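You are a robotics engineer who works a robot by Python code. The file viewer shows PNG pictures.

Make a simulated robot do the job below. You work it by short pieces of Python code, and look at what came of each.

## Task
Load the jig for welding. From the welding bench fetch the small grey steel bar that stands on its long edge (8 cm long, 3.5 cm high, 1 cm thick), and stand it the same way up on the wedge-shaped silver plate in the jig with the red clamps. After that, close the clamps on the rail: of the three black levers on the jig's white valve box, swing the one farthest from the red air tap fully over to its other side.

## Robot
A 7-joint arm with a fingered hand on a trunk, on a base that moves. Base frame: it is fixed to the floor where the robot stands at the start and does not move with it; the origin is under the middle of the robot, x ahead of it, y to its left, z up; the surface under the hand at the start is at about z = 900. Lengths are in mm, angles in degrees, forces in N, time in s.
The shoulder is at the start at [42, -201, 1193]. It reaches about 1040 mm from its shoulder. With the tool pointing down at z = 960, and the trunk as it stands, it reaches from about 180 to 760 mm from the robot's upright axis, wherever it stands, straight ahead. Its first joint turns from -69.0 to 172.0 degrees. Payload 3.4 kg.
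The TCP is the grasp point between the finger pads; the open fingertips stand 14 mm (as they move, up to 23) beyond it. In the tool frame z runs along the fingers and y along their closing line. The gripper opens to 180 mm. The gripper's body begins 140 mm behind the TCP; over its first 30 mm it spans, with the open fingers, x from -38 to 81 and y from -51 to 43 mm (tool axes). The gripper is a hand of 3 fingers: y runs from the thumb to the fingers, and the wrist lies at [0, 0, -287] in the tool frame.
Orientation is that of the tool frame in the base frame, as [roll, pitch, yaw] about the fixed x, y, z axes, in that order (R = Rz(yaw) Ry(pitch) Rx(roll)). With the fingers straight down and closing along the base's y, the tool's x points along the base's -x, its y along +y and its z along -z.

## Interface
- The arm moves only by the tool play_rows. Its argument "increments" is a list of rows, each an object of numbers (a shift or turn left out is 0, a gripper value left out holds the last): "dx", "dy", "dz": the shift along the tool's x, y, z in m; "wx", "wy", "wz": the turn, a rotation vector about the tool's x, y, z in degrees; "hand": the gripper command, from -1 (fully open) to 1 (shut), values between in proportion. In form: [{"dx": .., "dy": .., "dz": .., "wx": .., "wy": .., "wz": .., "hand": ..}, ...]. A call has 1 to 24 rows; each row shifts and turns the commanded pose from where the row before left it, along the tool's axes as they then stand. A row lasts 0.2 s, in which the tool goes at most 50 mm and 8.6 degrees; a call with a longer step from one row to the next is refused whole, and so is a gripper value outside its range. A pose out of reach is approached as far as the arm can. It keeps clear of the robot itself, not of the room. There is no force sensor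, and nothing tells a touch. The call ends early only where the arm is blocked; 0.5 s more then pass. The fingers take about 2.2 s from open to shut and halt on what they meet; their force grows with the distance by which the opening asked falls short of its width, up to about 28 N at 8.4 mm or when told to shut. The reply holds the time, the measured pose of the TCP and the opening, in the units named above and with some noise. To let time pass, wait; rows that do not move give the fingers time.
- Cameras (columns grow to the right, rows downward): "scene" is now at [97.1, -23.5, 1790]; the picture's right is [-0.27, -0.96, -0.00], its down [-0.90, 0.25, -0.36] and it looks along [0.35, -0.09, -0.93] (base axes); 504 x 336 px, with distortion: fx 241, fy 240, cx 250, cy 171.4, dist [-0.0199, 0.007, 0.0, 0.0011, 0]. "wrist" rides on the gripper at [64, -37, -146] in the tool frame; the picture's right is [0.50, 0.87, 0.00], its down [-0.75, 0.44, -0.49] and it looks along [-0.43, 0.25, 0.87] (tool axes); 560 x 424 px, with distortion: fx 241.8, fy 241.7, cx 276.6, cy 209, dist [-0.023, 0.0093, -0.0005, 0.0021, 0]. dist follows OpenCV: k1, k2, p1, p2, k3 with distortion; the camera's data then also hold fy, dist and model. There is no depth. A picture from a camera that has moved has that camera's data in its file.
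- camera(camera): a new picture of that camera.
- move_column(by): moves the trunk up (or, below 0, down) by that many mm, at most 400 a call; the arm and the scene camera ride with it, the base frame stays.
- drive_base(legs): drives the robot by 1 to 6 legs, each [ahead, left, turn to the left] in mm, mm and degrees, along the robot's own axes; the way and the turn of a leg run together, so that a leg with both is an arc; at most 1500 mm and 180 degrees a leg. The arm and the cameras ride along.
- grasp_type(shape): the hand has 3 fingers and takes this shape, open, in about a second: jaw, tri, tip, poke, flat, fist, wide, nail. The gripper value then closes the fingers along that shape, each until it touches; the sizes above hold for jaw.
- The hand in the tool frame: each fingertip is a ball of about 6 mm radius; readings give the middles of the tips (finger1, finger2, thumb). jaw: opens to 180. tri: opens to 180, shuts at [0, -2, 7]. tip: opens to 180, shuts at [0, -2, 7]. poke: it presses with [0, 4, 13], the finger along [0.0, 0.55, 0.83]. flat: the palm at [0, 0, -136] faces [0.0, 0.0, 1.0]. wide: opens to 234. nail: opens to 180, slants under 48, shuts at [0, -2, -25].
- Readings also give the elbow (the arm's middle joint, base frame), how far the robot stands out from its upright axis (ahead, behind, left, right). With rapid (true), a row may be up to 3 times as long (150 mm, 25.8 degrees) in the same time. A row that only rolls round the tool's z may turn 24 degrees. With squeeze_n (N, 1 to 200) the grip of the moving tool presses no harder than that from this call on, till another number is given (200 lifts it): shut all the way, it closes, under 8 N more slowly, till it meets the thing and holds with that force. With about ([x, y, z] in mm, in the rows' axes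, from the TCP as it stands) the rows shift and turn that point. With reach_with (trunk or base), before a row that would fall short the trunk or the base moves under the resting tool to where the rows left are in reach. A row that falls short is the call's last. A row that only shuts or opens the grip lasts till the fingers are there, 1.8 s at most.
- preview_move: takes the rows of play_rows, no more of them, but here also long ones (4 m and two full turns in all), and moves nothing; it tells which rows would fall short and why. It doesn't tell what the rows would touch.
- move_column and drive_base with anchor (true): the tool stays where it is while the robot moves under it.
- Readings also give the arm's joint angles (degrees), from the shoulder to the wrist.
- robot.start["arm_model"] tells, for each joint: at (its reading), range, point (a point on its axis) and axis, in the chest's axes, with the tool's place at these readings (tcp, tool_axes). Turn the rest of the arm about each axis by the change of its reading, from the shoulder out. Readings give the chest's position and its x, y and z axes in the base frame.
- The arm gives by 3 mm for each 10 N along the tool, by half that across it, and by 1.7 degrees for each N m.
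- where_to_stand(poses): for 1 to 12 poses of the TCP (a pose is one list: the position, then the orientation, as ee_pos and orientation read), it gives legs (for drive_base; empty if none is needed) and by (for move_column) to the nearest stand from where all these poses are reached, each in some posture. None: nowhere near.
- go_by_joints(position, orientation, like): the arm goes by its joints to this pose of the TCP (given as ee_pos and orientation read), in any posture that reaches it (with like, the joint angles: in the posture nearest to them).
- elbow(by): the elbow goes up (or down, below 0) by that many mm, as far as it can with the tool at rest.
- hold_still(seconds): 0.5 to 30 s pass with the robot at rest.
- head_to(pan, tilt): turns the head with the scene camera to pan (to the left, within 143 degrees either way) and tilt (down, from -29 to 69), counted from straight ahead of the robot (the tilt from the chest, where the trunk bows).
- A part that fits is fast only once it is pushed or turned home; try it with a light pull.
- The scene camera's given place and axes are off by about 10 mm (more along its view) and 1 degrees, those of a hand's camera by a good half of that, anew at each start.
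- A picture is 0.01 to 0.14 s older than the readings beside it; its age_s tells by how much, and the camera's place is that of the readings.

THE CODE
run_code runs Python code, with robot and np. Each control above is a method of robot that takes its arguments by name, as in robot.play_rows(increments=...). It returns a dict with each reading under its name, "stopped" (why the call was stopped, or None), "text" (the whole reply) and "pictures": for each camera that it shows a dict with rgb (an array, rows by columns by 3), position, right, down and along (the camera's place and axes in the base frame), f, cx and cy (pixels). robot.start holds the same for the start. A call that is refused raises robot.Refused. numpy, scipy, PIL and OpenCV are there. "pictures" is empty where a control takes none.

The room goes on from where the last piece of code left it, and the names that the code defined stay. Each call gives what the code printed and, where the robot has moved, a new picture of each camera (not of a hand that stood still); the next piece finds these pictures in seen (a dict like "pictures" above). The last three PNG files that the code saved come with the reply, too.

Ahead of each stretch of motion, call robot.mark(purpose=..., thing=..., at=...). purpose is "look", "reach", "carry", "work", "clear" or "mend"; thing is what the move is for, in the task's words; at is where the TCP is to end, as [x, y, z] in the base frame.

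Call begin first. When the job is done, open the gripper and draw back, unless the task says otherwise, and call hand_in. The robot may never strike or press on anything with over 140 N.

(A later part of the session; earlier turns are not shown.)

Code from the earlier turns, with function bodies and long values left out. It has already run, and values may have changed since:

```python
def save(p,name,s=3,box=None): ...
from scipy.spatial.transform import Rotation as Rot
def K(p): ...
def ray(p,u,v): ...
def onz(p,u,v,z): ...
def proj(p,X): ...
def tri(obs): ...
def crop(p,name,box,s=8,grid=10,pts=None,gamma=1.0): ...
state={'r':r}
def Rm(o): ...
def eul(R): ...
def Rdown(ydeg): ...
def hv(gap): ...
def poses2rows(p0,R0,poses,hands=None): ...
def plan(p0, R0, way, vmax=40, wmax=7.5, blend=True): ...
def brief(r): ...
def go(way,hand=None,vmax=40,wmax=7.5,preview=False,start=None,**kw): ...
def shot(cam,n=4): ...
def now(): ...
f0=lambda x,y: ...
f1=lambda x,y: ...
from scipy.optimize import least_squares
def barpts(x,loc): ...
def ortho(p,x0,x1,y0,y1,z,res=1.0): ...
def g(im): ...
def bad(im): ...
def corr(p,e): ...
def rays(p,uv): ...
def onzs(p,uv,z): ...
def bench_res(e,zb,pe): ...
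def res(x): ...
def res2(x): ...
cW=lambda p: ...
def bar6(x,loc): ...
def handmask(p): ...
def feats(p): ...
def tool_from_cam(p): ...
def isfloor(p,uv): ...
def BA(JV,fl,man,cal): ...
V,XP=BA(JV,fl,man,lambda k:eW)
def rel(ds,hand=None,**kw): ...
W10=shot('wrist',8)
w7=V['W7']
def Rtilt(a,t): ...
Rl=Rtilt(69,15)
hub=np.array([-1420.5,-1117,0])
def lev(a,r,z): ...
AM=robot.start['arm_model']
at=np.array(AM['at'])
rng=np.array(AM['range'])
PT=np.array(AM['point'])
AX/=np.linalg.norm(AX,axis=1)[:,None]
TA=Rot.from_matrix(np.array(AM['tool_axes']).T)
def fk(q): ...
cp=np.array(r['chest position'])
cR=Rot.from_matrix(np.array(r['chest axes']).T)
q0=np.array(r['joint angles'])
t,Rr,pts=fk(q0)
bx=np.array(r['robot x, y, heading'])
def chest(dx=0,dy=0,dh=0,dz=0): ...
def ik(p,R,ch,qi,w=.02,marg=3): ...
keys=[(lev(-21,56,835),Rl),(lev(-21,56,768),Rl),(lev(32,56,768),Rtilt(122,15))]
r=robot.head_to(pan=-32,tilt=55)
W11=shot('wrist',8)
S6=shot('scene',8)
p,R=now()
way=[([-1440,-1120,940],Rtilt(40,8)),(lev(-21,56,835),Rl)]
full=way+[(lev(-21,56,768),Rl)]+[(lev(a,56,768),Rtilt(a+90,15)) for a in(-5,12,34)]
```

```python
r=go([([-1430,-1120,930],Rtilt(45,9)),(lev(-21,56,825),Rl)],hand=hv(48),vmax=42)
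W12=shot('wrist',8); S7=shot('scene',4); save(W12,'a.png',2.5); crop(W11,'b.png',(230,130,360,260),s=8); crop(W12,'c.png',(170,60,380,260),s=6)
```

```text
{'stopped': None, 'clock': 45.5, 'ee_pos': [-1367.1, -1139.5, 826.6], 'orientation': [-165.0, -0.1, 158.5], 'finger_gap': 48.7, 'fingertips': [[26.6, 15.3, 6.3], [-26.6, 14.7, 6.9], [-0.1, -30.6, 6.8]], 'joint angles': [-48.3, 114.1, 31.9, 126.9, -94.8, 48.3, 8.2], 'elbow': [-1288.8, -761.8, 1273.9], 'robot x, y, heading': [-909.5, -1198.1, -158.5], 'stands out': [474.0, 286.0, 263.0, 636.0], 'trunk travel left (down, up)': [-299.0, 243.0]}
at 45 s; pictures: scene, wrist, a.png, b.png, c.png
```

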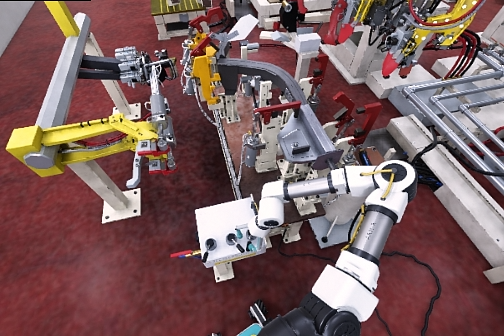

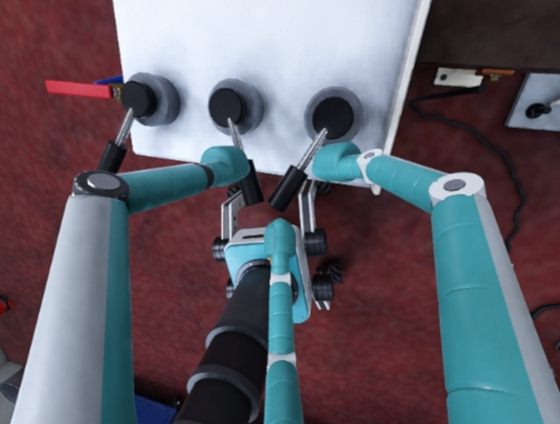

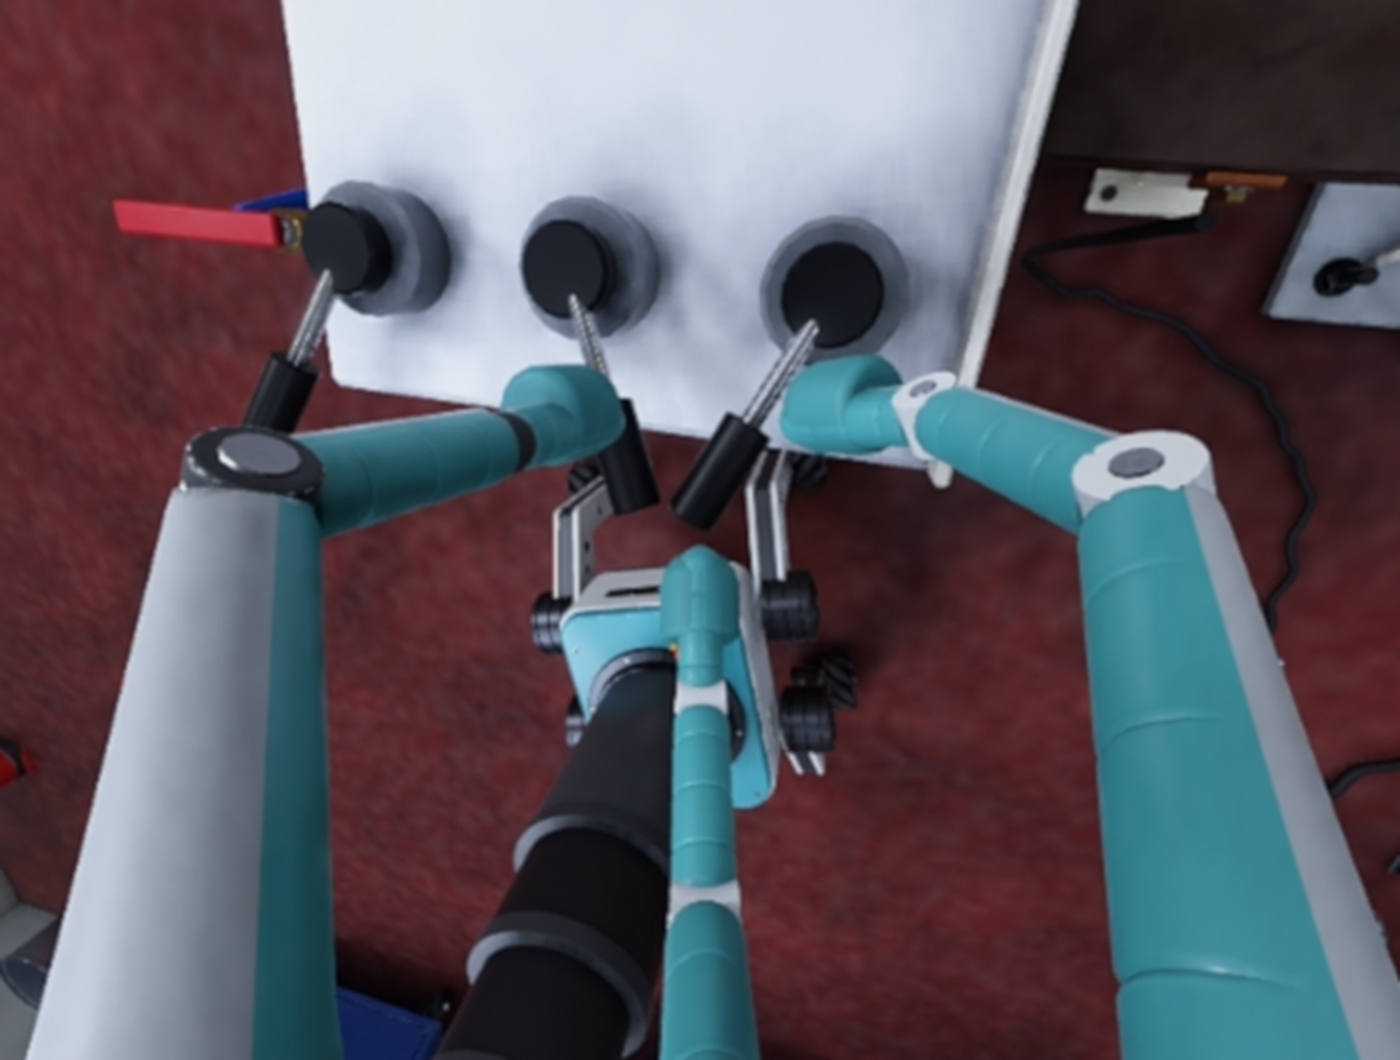

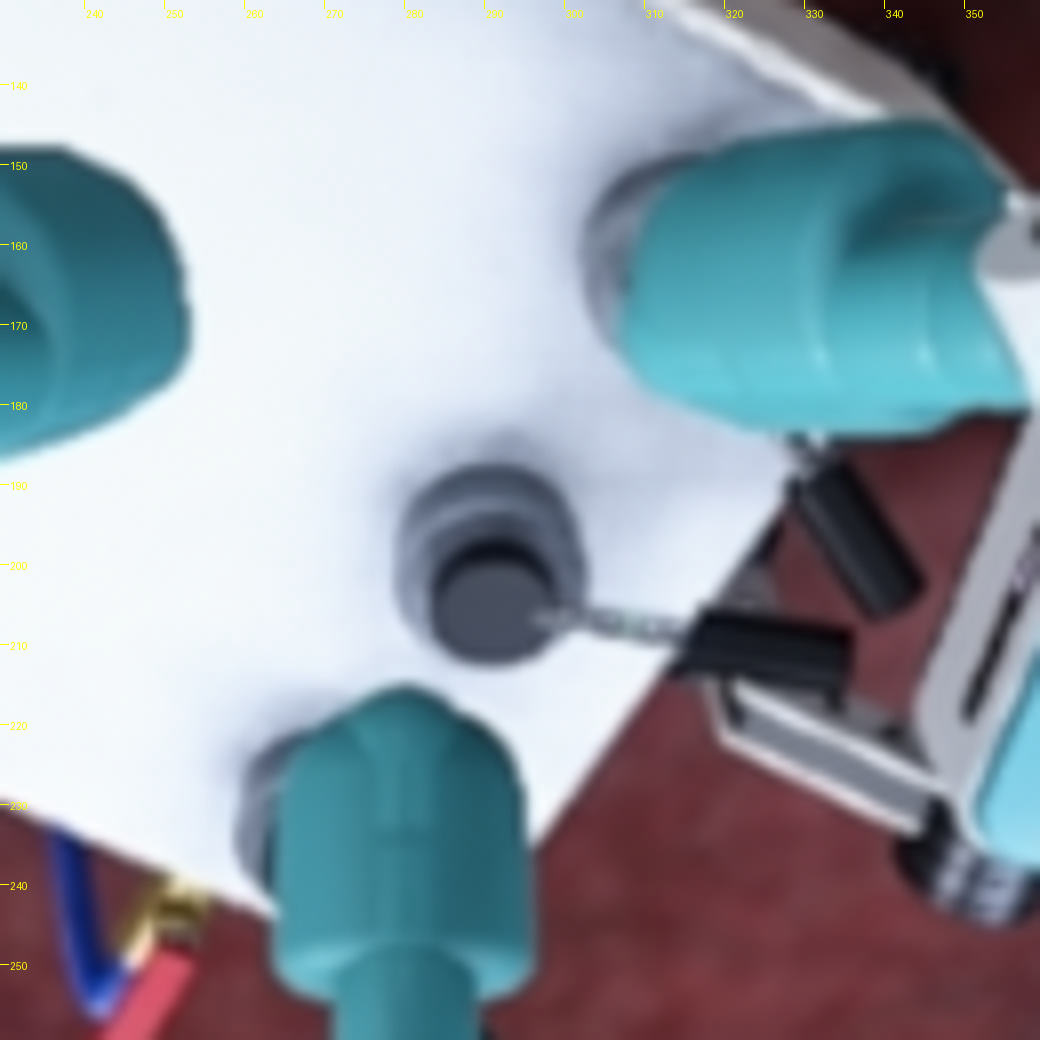

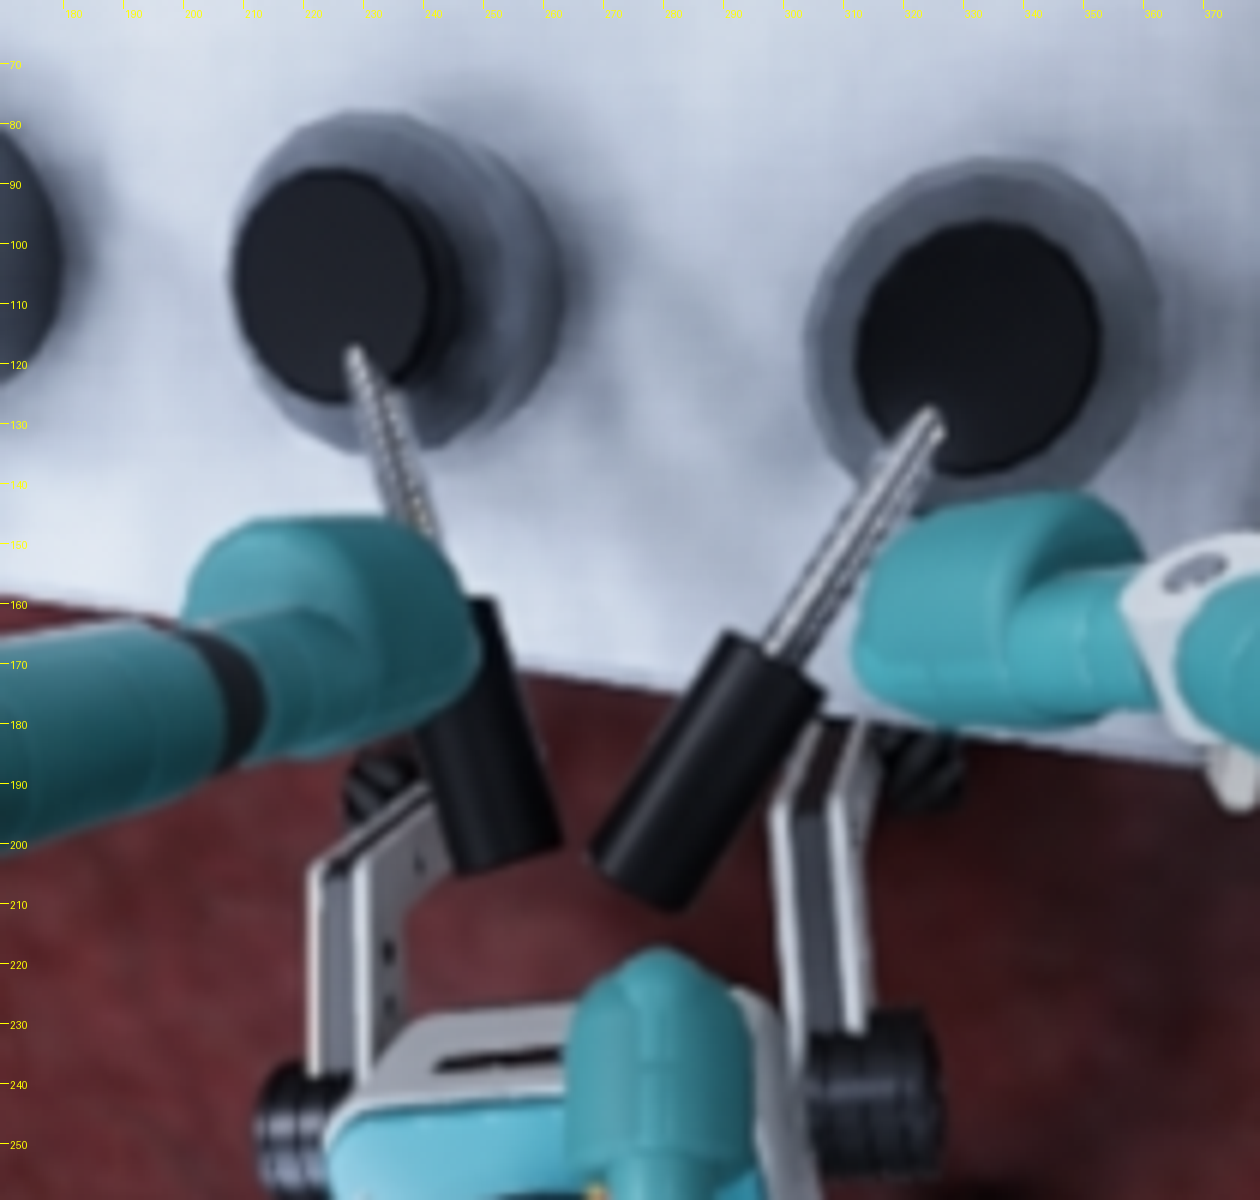

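```python
w11,w12,w10,w8=cW(W11),cW(W12),cW(W10),V['W8']
F={'hub3':[(w12,332.5,117.5),(w7,300,271.7),(w10,302.3,277.5)],'hub2':[(w12,224.5,107),(w11,291,206)],
'tip3':[(w12,275.5,205.5),(w11,342,204),(w10,321.7,302.8),(w7,318.3,296.8)],'root3':[(w12,298.5,170),(w11,331.3,189),(w10,313.7,291.5),(w7,310,285)],
'tip2':[(w12,254.3,201.5),(w11,335.3,212.5),(w10,317.5,307.5),(w7,314,301.5)],'root2':[(w12,243.5,160.5),(w11,316.5,209.5),(w10,302.3,304),(w7,300,297.7)]}
LX={}
for n,o in F.items():
    X,e=tri(o); X2,e2=tri(o[:2]); print(n,X.round(1),e,X2.round(1),e2); LX[n]=onz(*o[0],X[2])
for n in LX: print(n,LX[n].round(1))
print('hub1',onz(w12,135.5,98.5,755).round(1),'root1',onz(w12,116.5,146,763).round(1))
for k in'23':
    for m in('root','tip'):
        d=LX[m+k]-LX['hub'+k]; print(m+k,np.hypot(*d[:2]).round(1),np.degrees(np.arctan2(d[1],d[0])).round(1))
d=LX['hub3']-onz(w12,135.5,98.5,755); print('row normal',np.degrees(np.arctan2(d[1],d[0]))-90)
print('handle dia',np.linalg.norm(onz(w12,290.5,164.5,763)-onz(w12,307,175,763)))
```

```text
hub3 [-1419.5 -1120.6   752.8] [1.9, 1.2, 2.9] [-1418.5 -1119.7   754.1] [0.6, 0.6]
hub2 [-1411.4 -1218.4   751.1] [0.2, 0.2] [-1411.4 -1218.4   751.1] [0.2, 0.2]
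tip3 [-1337.  -1152.5   772.3] [1.6, 1.2, 3.5, 1.3] [-1333.4 -1153.    767.5] [0.2, 0.2]
root3 [-1370.6 -1140.3   759.1] [2.2, 1.8, 2.5, 0.8] [-1371.6 -1138.4   766.6] [0.7, 0.7]
tip2 [-1335.1 -1173.9   771.8] [1.4, 0.5, 2.8, 1.6] [-1335.5 -1172.8   774. ] [0.7, 0.7]
root2 [-1368.6 -1192.1   762.3] [1.3, 1.8, 3.5, 1.4] [-1370.8 -1188.3   771.4] [0.7, 0.7]
hub3 [-1418.  -1119.3   752.8]
hub2 [-1411.4 -1218.1   751.1]
tip3 [-1335.3 -1152.    772.3]
root3 [-1369.3 -1138.6   759.1]
tip2 [-1334.2 -1172.9   771.8]
root2 [-1368.4 -1190.7   762.3]
hub1 [-1405.6 -1310.8   755. ] root1 [-1356.3 -1331.6   763. ]
root2 51.0 32.5
tip2 89.5 30.4
root3 52.3 -21.6
tip3 88.9 -21.6
row normal 3.7213134932331116
handle dia 17.568037180286602
at 45 s; pictures: none, as the robot has not moved
```

```python
hub=np.array([-1418.3,-1119.5,0])
def hp(a,z=761,r=57,e=3.6,t=12):
    b=np.radians(a); return lev(a,r,z)+e*np.array([-np.sin(b),np.cos(b),0]),Rtilt(a+90,t)
a0=-12.7
robot.mark(purpose="reach",thing="black lever farthest from the red air tap",at=hp(a0)[0].round().tolist())
r=go([hp(a0,795),hp(a0)],vmax=20)
W13=shot('wrist',8); w13=cW(W13)
p,R=now(); tp=p+R.apply(np.array(r['fingertips'])); print(tp.round(1))
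crop(W13,'a.png',(140,60,420,300),s=5,gamma=.8,pts=proj(w13,[LX[k] for k in LX]))
```

```text
{'stopped': None, 'clock': 47.0, 'ee_pos': [-1363.3, -1128.9, 758.9], 'orientation': [-167.9, 0.0, 167.7], 'finger_gap': 48.7, 'fingertips': [[26.6, 15.3, 6.3], [-26.6, 14.7, 6.9], [-0.1, -30.6, 6.8]], 'joint angles': [-56.7, 122.4, 26.0, 120.7, -96.9, 37.3, 0.7], 'elbow': [-1324.5, -806.3, 1278.3], 'robot x, y, heading': [-909.5, -1198.1, -158.5], 'stands out': [479.0, 285.0, 263.0, 612.0], 'trunk travel left (down, up)': [-299.0, 243.0]}
[[-1386.4 -1109.9   749.5]
 [-1334.6 -1121.9   749.1]
 [-1369.9 -1159.5   758.7]]
at 47 s; pictures: scene, wrist, a.png
```

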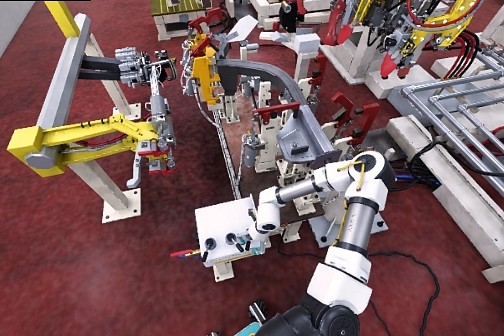

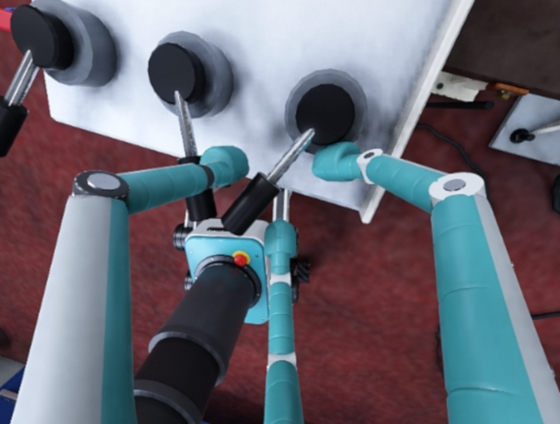

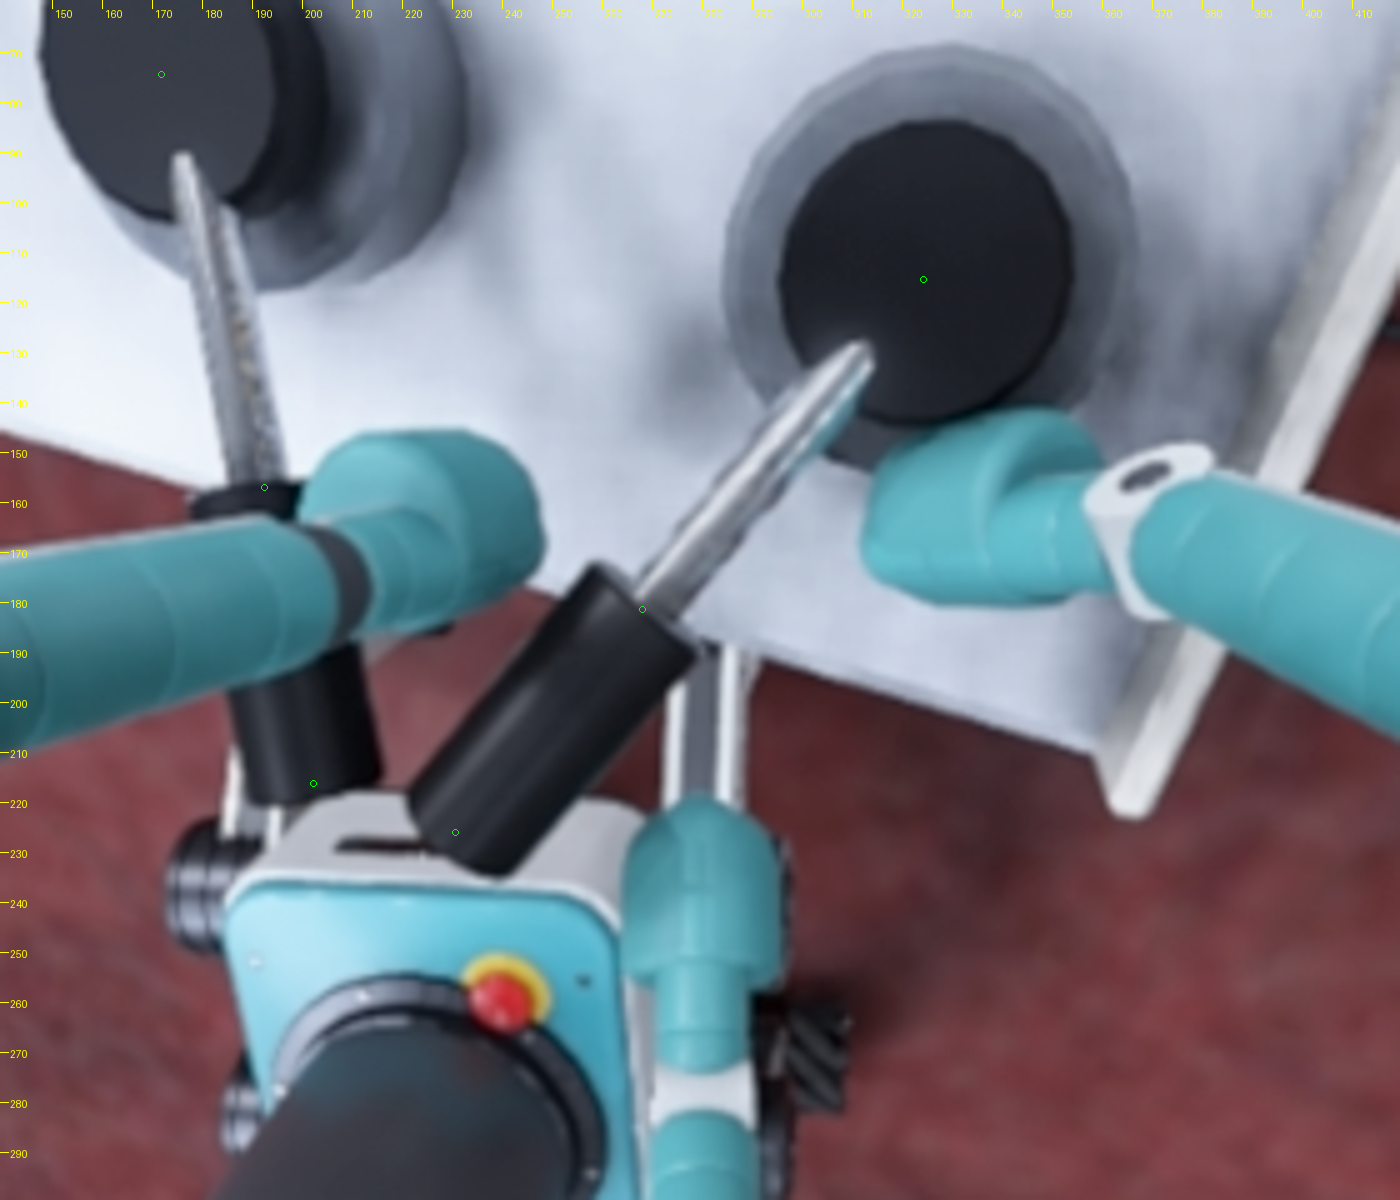

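```python
for n,o in {'root3':[(w12,298.5,170),(w13,269,181.5),(w11,331.3,189),(w7,310,285)],'tip3':[(w12,275.5,205.5),(w13,231,227),(w11,342,204),(w7,318.3,296.8)],'hub3':[(w12,332.5,117.5),(w13,325,113.7),(w7,300,271.7)]}.items(): print(n,tri(o))
robot.mark(purpose="work",thing="black lever farthest from the red air tap",at=hp(33,762,63)[0].round().tolist())
ps=[hp(a0,761,57),hp(a0,762,60),hp(a0,762,63),hp(a0,762,63)]
rows=poses2rows(*hp(a0),ps,[hv(38),hv(30),hv(24),1.0]); rows[-1]=dict(hand=1.0)
r=robot.play_rows(increments=rows); state['r']=r; brief(r)
W14=shot('wrist',8); w14=cW(W14)
crop(W14,'a.png',(140,60,420,300),s=5,gamma=.8,pts=proj(w14,[LX[k] for k in LX]))
```

```text
root3 (array([-1370.50000785, -1139.00611897,   760.94091093]), [0.9, 1.3, 1.5, 2.0])
tip3 (array([-1337.00308943, -1151.27472276,   774.87456913]), [0.6, 0.6, 0.6, 0.6])
hub3 (array([-1418.77931874, -1119.47978655,   754.40046227]), [0.7, 0.4, 0.5])
{'stopped': None, 'clock': 48.7, 'ee_pos': [-1360.2, -1129.8, 757.2], 'orientation': [-168.1, -0.1, 167.5], 'finger_gap': 27.0, 'fingertips': [[4.9, 5.6, 4.2], [-1.7, 4.4, 1.4], [-0.2, -16.2, 3.7]], 'joint angles': [-54.9, 124.2, 23.8, 121.9, -97.6, 35.9, 3.2], 'elbow': [-1325.9, -812.7, 1283.5], 'robot x, y, heading': [-909.6, -1198.1, -158.5], 'stands out': [476.0, 285.0, 263.0, 607.0], 'trunk travel left (down, up)': [-304.0, 239.0]}
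at 49 s; pictures: scene, wrist, a.png
```

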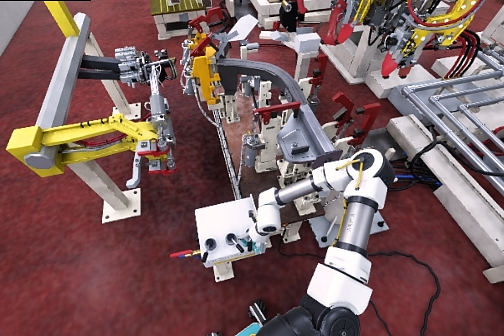

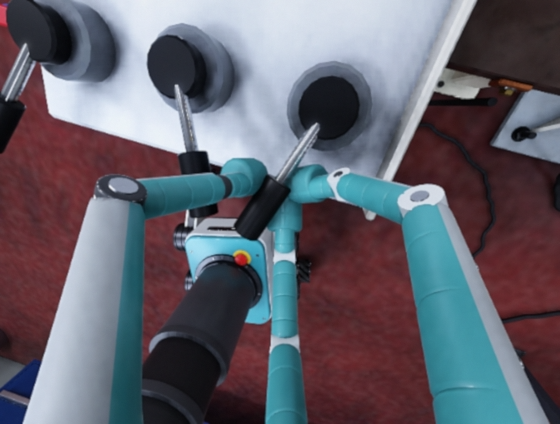

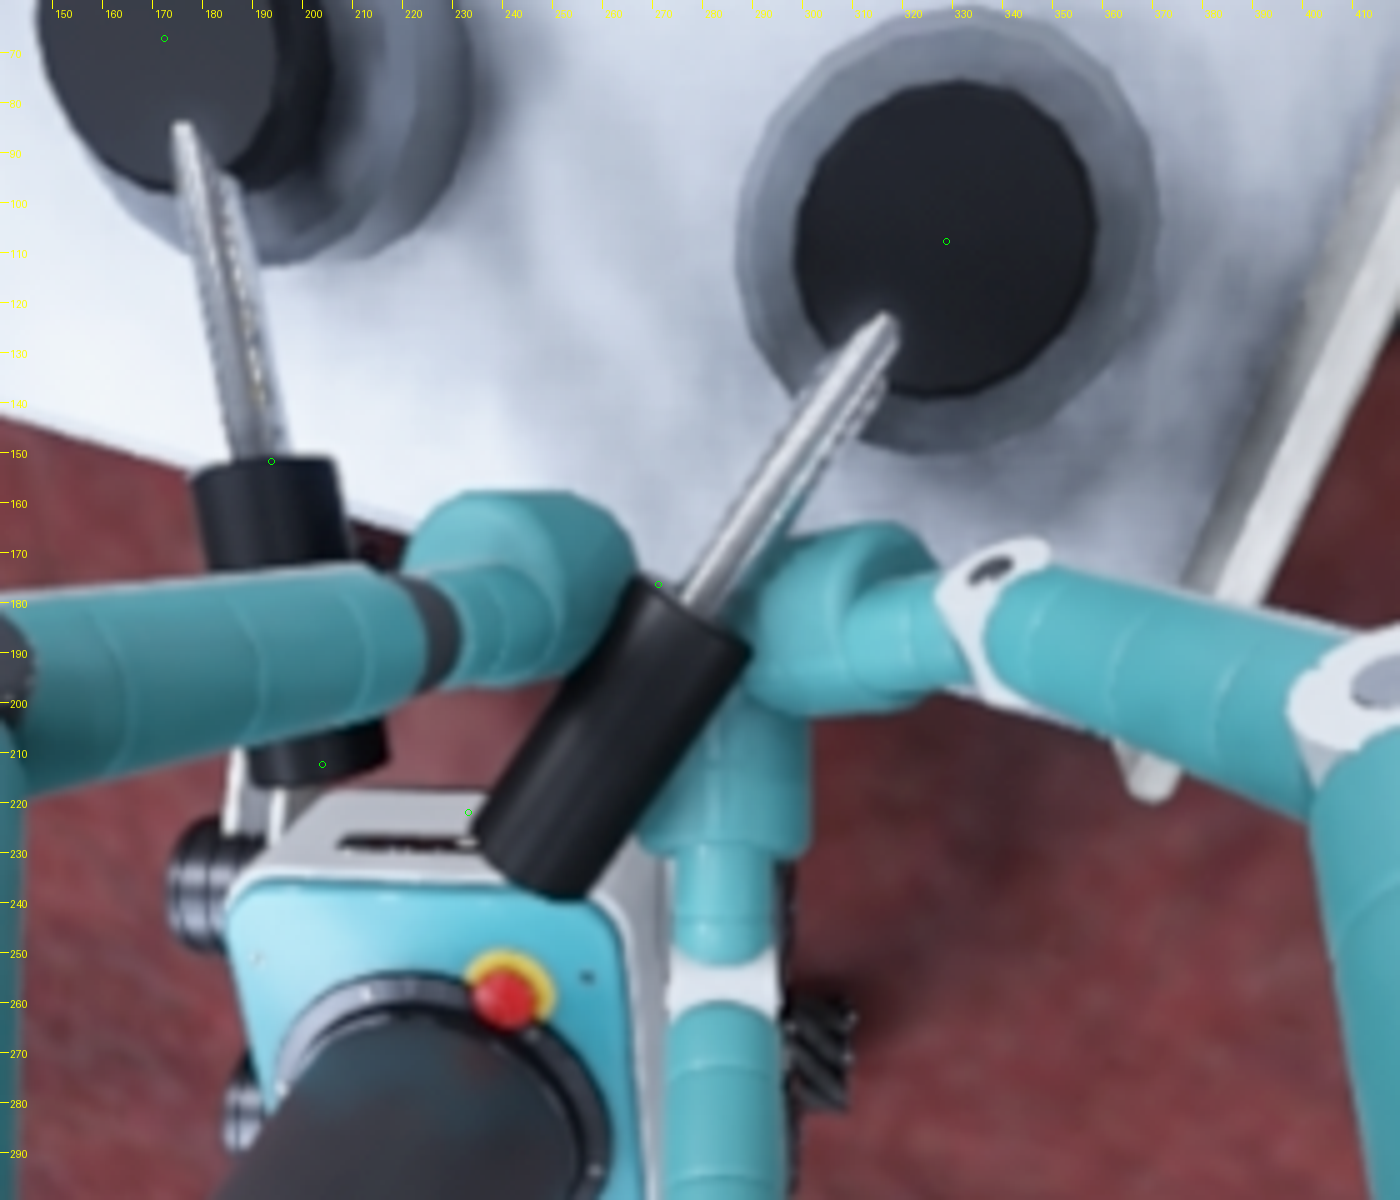

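```python
h=onz(w14,329,107.5,754); t=onz(w14,245,232.5,774.5); ro=onz(w14,278.5,182,762)
acur=np.degrees(np.arctan2(*(t-h)[[1,0]])); print(h.round(1),t.round(1),acur,np.degrees(np.arctan2(*(ro-h)[[1,0]])))
p,R=now(); pc=(p+tool_from_cam(W14)[0])/2
hh=(h*[1,1,0]+hub)/2
tot=33.5-acur
fr=np.cumsum([.5,.9,1,1,1,1,1,.9,.6,.3]); fr/=fr[-1]
ps=[]
for f_ in fr:
    Z=Rot.from_euler('z',tot*f_,degrees=True); ps.append((hh+Z.apply(pc-hh),Z*R))
rows=poses2rows(pc,R,ps)
pv=robot.preview_move(increments=rows); print(tot,pv['text'])
if 'every row' in pv['text']:
    r=robot.play_rows(increments=rows); state['r']=r; brief(r); print('aim',ps[-1][0].round(1),eul(ps[-1][1]))
    W15=shot('wrist',8); w15=cW(W15); S8=shot('scene',4)
    crop(W15,'a.png',(140,0,460,300),s=4,gamma=.8,pts=proj(w15,[lev(30.5,89,774),lev(30.5,52,762),lev(0,0,754)])); save(S8,'b.png')
```

```text
[-1418.3 -1119.3   754. ] [-1332.4 -1142.3   774.5] -14.962404118025288 -15.08282582247508
48.46240411802529 every row is in reach
fingertips at the last pose, as now bent (base frame): [[-1376.0, -1081.0, 757.0], [-1370.0, -1077.0, 759.0], [-1359.0, -1095.0, 760.0]]
{'stopped': None, 'clock': 51.3, 'ee_pos': [-1369.9, -1086.4, 758.2], 'orientation': [-168.0, -0.1, -144.4], 'finger_gap': 23.8, 'fingertips': [[3.7, 5.6, 2.9], [-3.2, 3.2, 1.9], [0.0, -15.8, 4.1]], 'joint angles': [-54.6, 118.3, 20.7, 112.6, -75.8, 42.2, -72.9], 'elbow': [-1308.4, -781.8, 1274.1], 'robot x, y, heading': [-909.5, -1198.3, -158.5], 'stands out': [499.0, 285.0, 263.0, 625.0], 'trunk travel left (down, up)': [-304.0, 239.0]}
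aim [-1371.7 -1081.7   757.6] [-168.1, -0.1, -144.04]
at 51 s; pictures: scene, wrist, a.png, b.png
```

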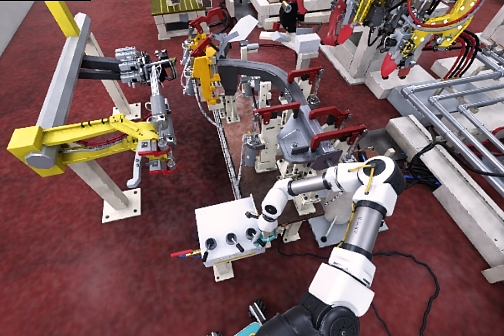

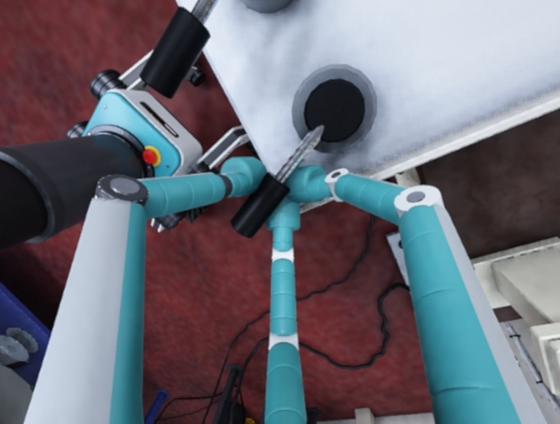

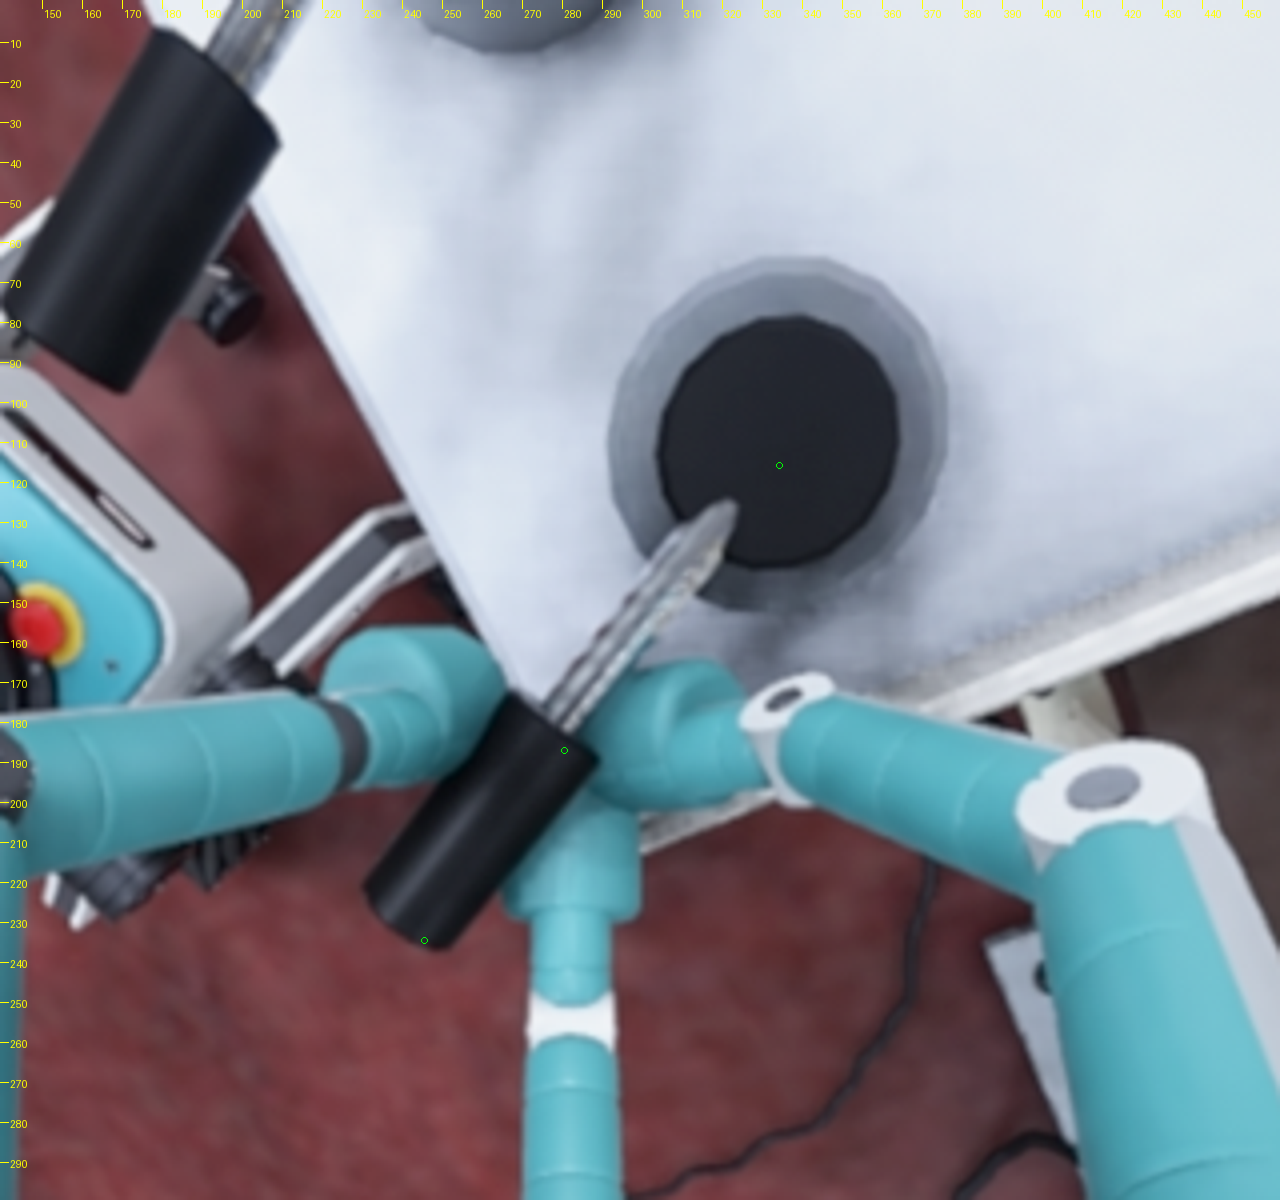

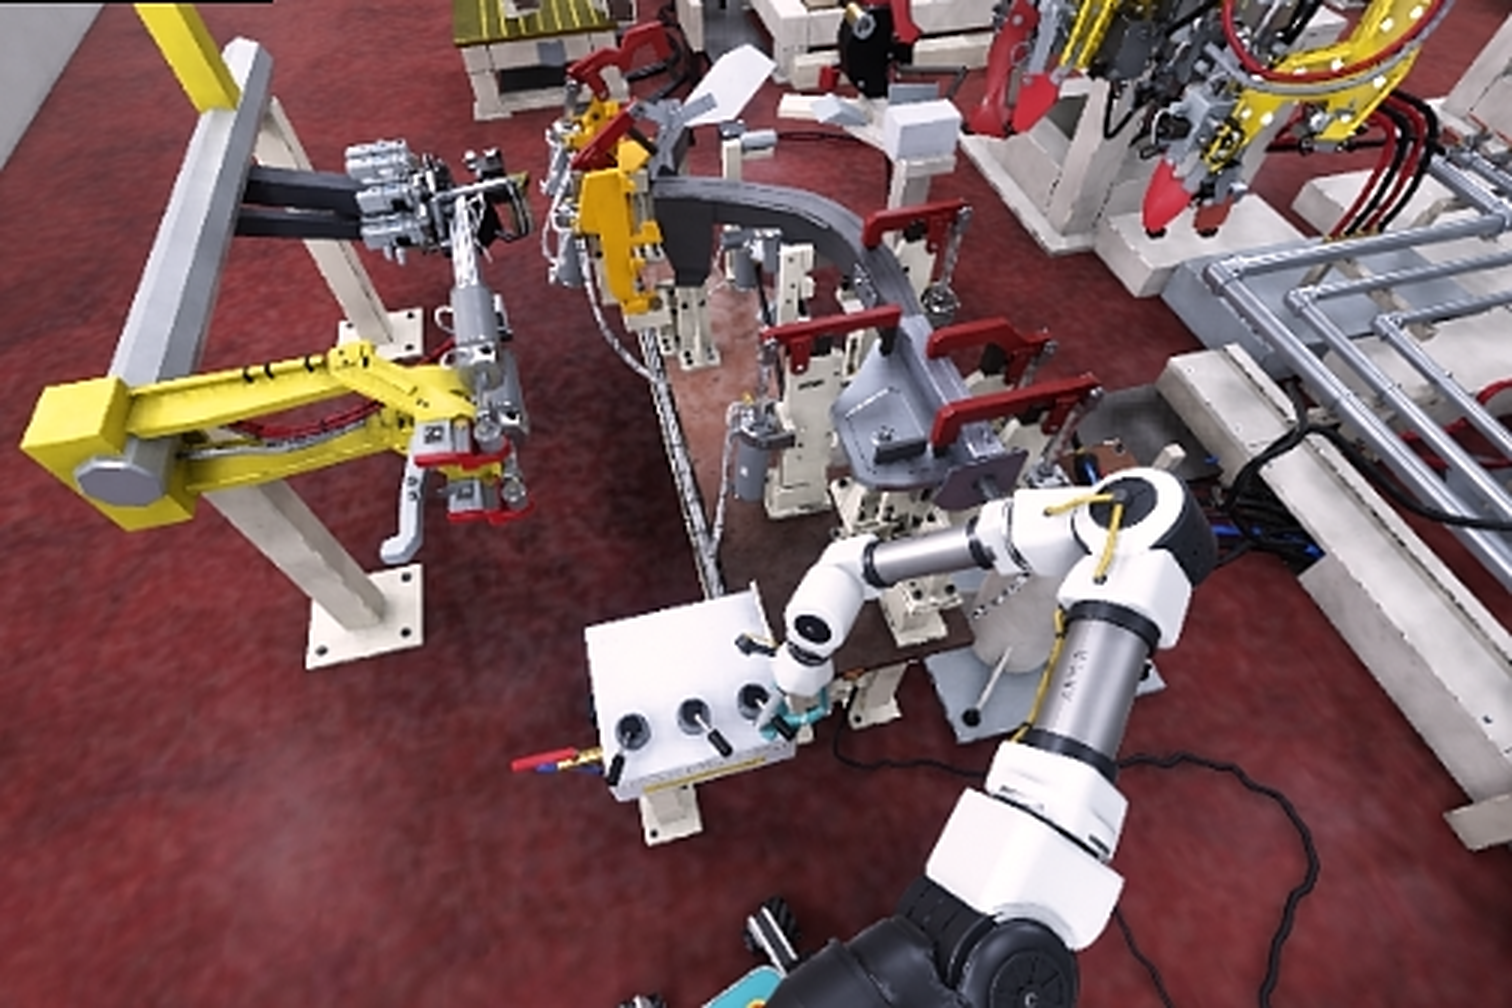

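```python
ang=lambda d:np.degrees(np.arctan2(d[1],d[0])).round(1)
h=onz(w15,334.2,109.8,754); t=onz(w15,241,229.5,774.5); ro=onz(w15,278,181,762)
print(h.round(1),ang(t-h),ang(ro-h),np.hypot(*(t-h)[:2]))
t2=onz(w15,155.5,87,774.5); r2=onz(w15,194.5,20,762); print('lever 2',ang(t2-r2),'lever 3',ang(t-ro))
f1_=onz(w15,208,62,718); f2_=onz(w15,266,168,718); print('box front normal',ang(f2_-f1_)-90)
```

```text
[-1419.3 -1122.6   754. ] 29.0 28.8 89.85601897121298
lever 2 32.3 lever 3 29.3
box front normal 4.299999999999997
at 51 s; pictures: none, as the robot has not moved
```

```python
pa,Ra=ps[-1]
ps2=[]
for d in(1.3,2.5):
    Z=Rot.from_euler('z',d,degrees=True); ps2.append((hh+Z.apply(pa-hh),Z*Ra))
r=robot.play_rows(increments=poses2rows(pa,Ra,ps2)); state['r']=r; brief(r); print('aim',ps2[-1][0].round(1),eul(ps2[-1][1]))
W16=shot('wrist',8); w16=cW(W16)
crop(W16,'a.png',(140,0,460,300),s=4,gamma=.8)
```

```text
{'stopped': None, 'clock': 52.2, 'ee_pos': [-1371.3, -1084.6, 756.8], 'orientation': [-167.6, -0.2, -142.1], 'finger_gap': 23.5, 'fingertips': [[2.7, 4.3, 3.3], [-2.3, 1.7, 1.3], [-0.6, -16.5, 5.3]], 'joint angles': [-55.0, 118.1, 21.1, 112.0, -75.0, 42.7, -76.4], 'elbow': [-1307.6, -779.1, 1269.9], 'robot x, y, heading': [-909.5, -1198.2, -158.5], 'stands out': [500.0, 285.0, 263.0, 624.0], 'trunk travel left (down, up)': [-304.0, 239.0]}
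aim [-1373.4 -1079.7   757.6] [-168.1, -0.1, -141.54]
at 52 s; pictures: scene, wrist, a.png
```

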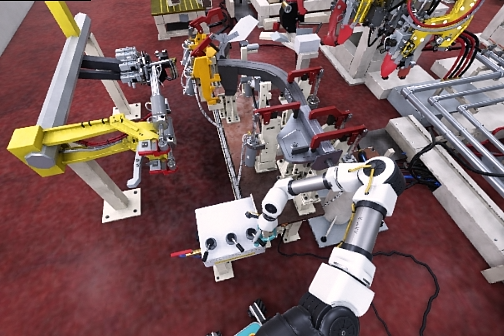

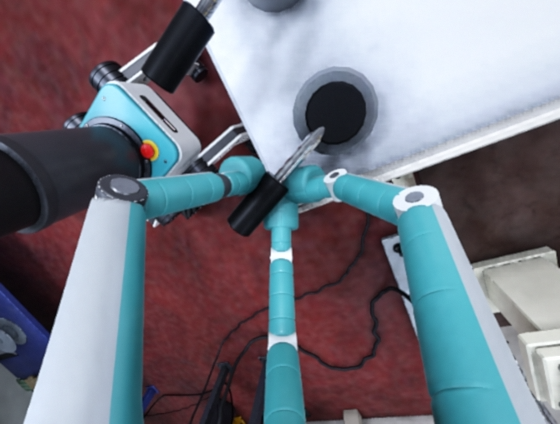

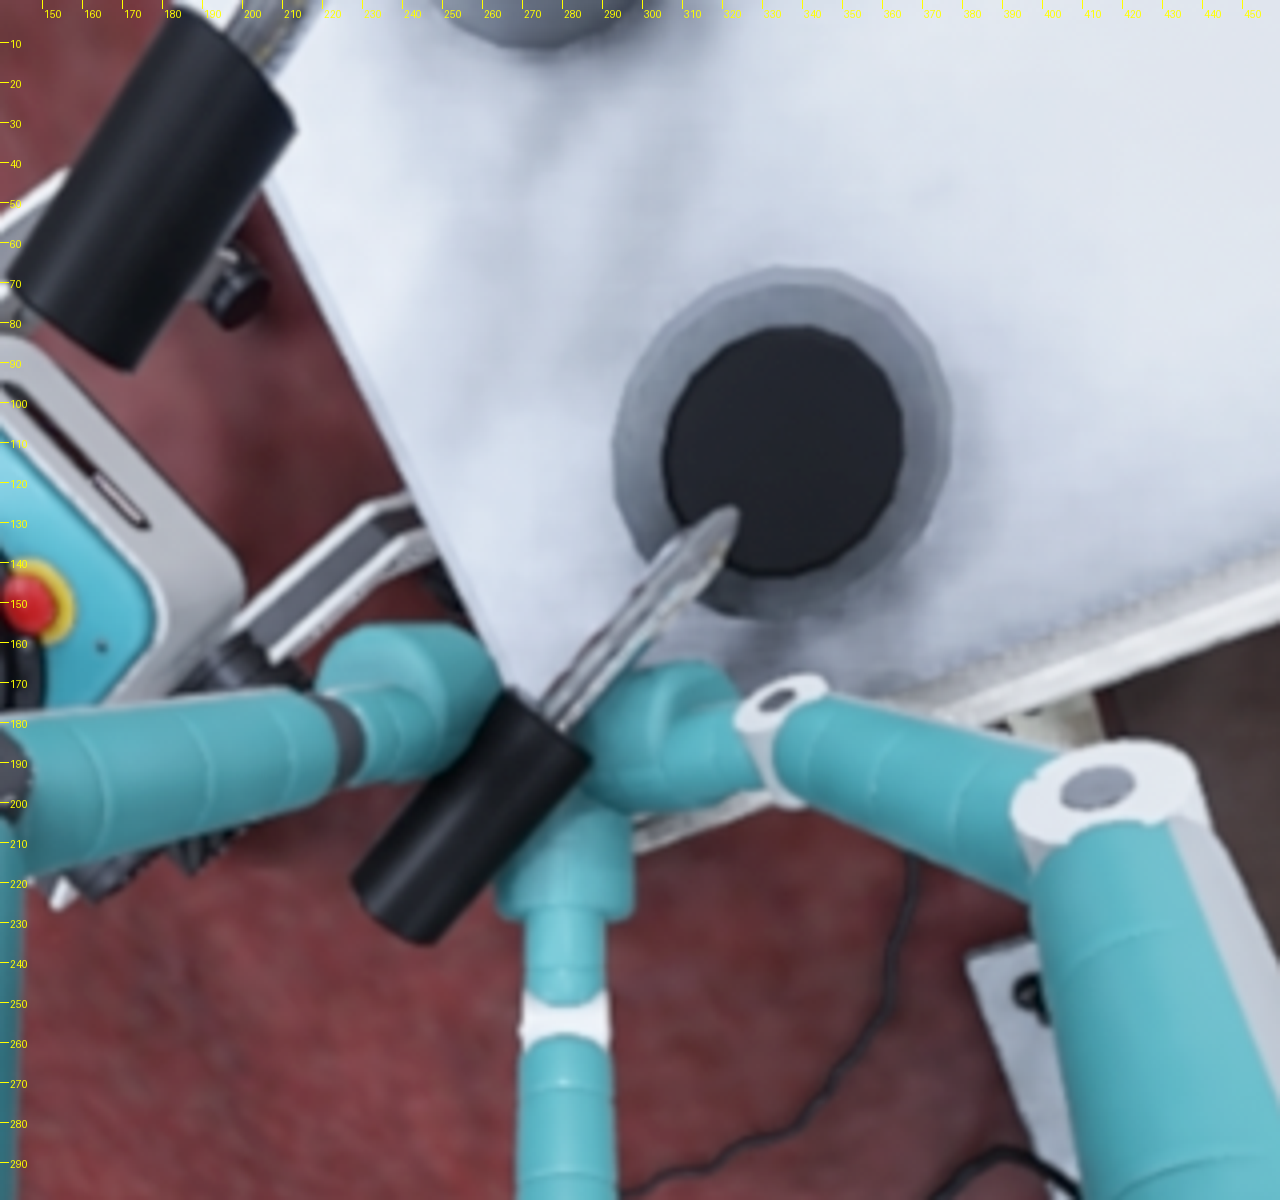

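```python
h=onz(w16,335.3,112.2,754); t=onz(w16,238,227.5,774.5); print('lever angle',ang(t-h))
pa,Ra=ps2[-1]
pa=pa.copy()
endp=np.array([-1320,-1050,960.]); Re=Rtilt(110,5)
Zb=Rot.from_euler('z',-2.5,degrees=True); pb,Rb=hh+Zb.apply(pa-hh),Zb*Ra
first=[(pb,Rb),(pb,Rb),(pb,Rb),(pb,Rb)]
up=plan(pb,Rb,[(pb+[0,0,60],Rb),(endp,Re)],vmax=35)
hands=[hv(12),hv(30),hv(45),hv(56)]+[hv(56) if q[0][2]<pb[2]+45 else -1.0 for q in up]
rows=poses2rows(pa,Ra,first+up,hands)
pv=robot.preview_move(increments=rows); print(len(rows),pv['text'])
if 'every row' in pv['text']:
    robot.mark(purpose="clear",thing="black lever farthest from the red air tap",at=endp.tolist())
    r=robot.play_rows(increments=rows); state['r']=r; brief(r)
    W17=shot('wrist',8); S9=shot('scene',8); save(W17,'a.png',2.5); crop(S9,'b.png',(160,50,380,280),s=5); crop(S9,'c.png',(270,110,340,170),s=14)
```

```text
lever angle 29.0
12 every row is in reach
fingertips at the last pose, as now bent (base frame): [[-1321.0, -1047.0, 960.0], [-1315.0, -1047.0, 961.0], [-1311.0, -1066.0, 960.0]]
{'stopped': None, 'clock': 57.1, 'ee_pos': [-1316.0, -1050.7, 963.2], 'orientation': [-174.8, 0.3, -159.6], 'finger_gap': 179.7, 'fingertips': [[83.4, 48.0, 6.9], [-84.9, 47.6, 7.6], [0.1, -97.8, 8.7]], 'joint angles': [-5.6, 104.9, 11.6, 130.9, -74.1, 78.4, -47.0], 'elbow': [-1196.4, -700.0, 1292.6], 'robot x, y, heading': [-909.5, -1198.1, -158.5], 'stands out': [425.0, 286.0, 263.0, 660.0], 'trunk travel left (down, up)': [-304.0, 239.0]}
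at 57 s; pictures: scene, wrist, a.png, b.png, c.png
```

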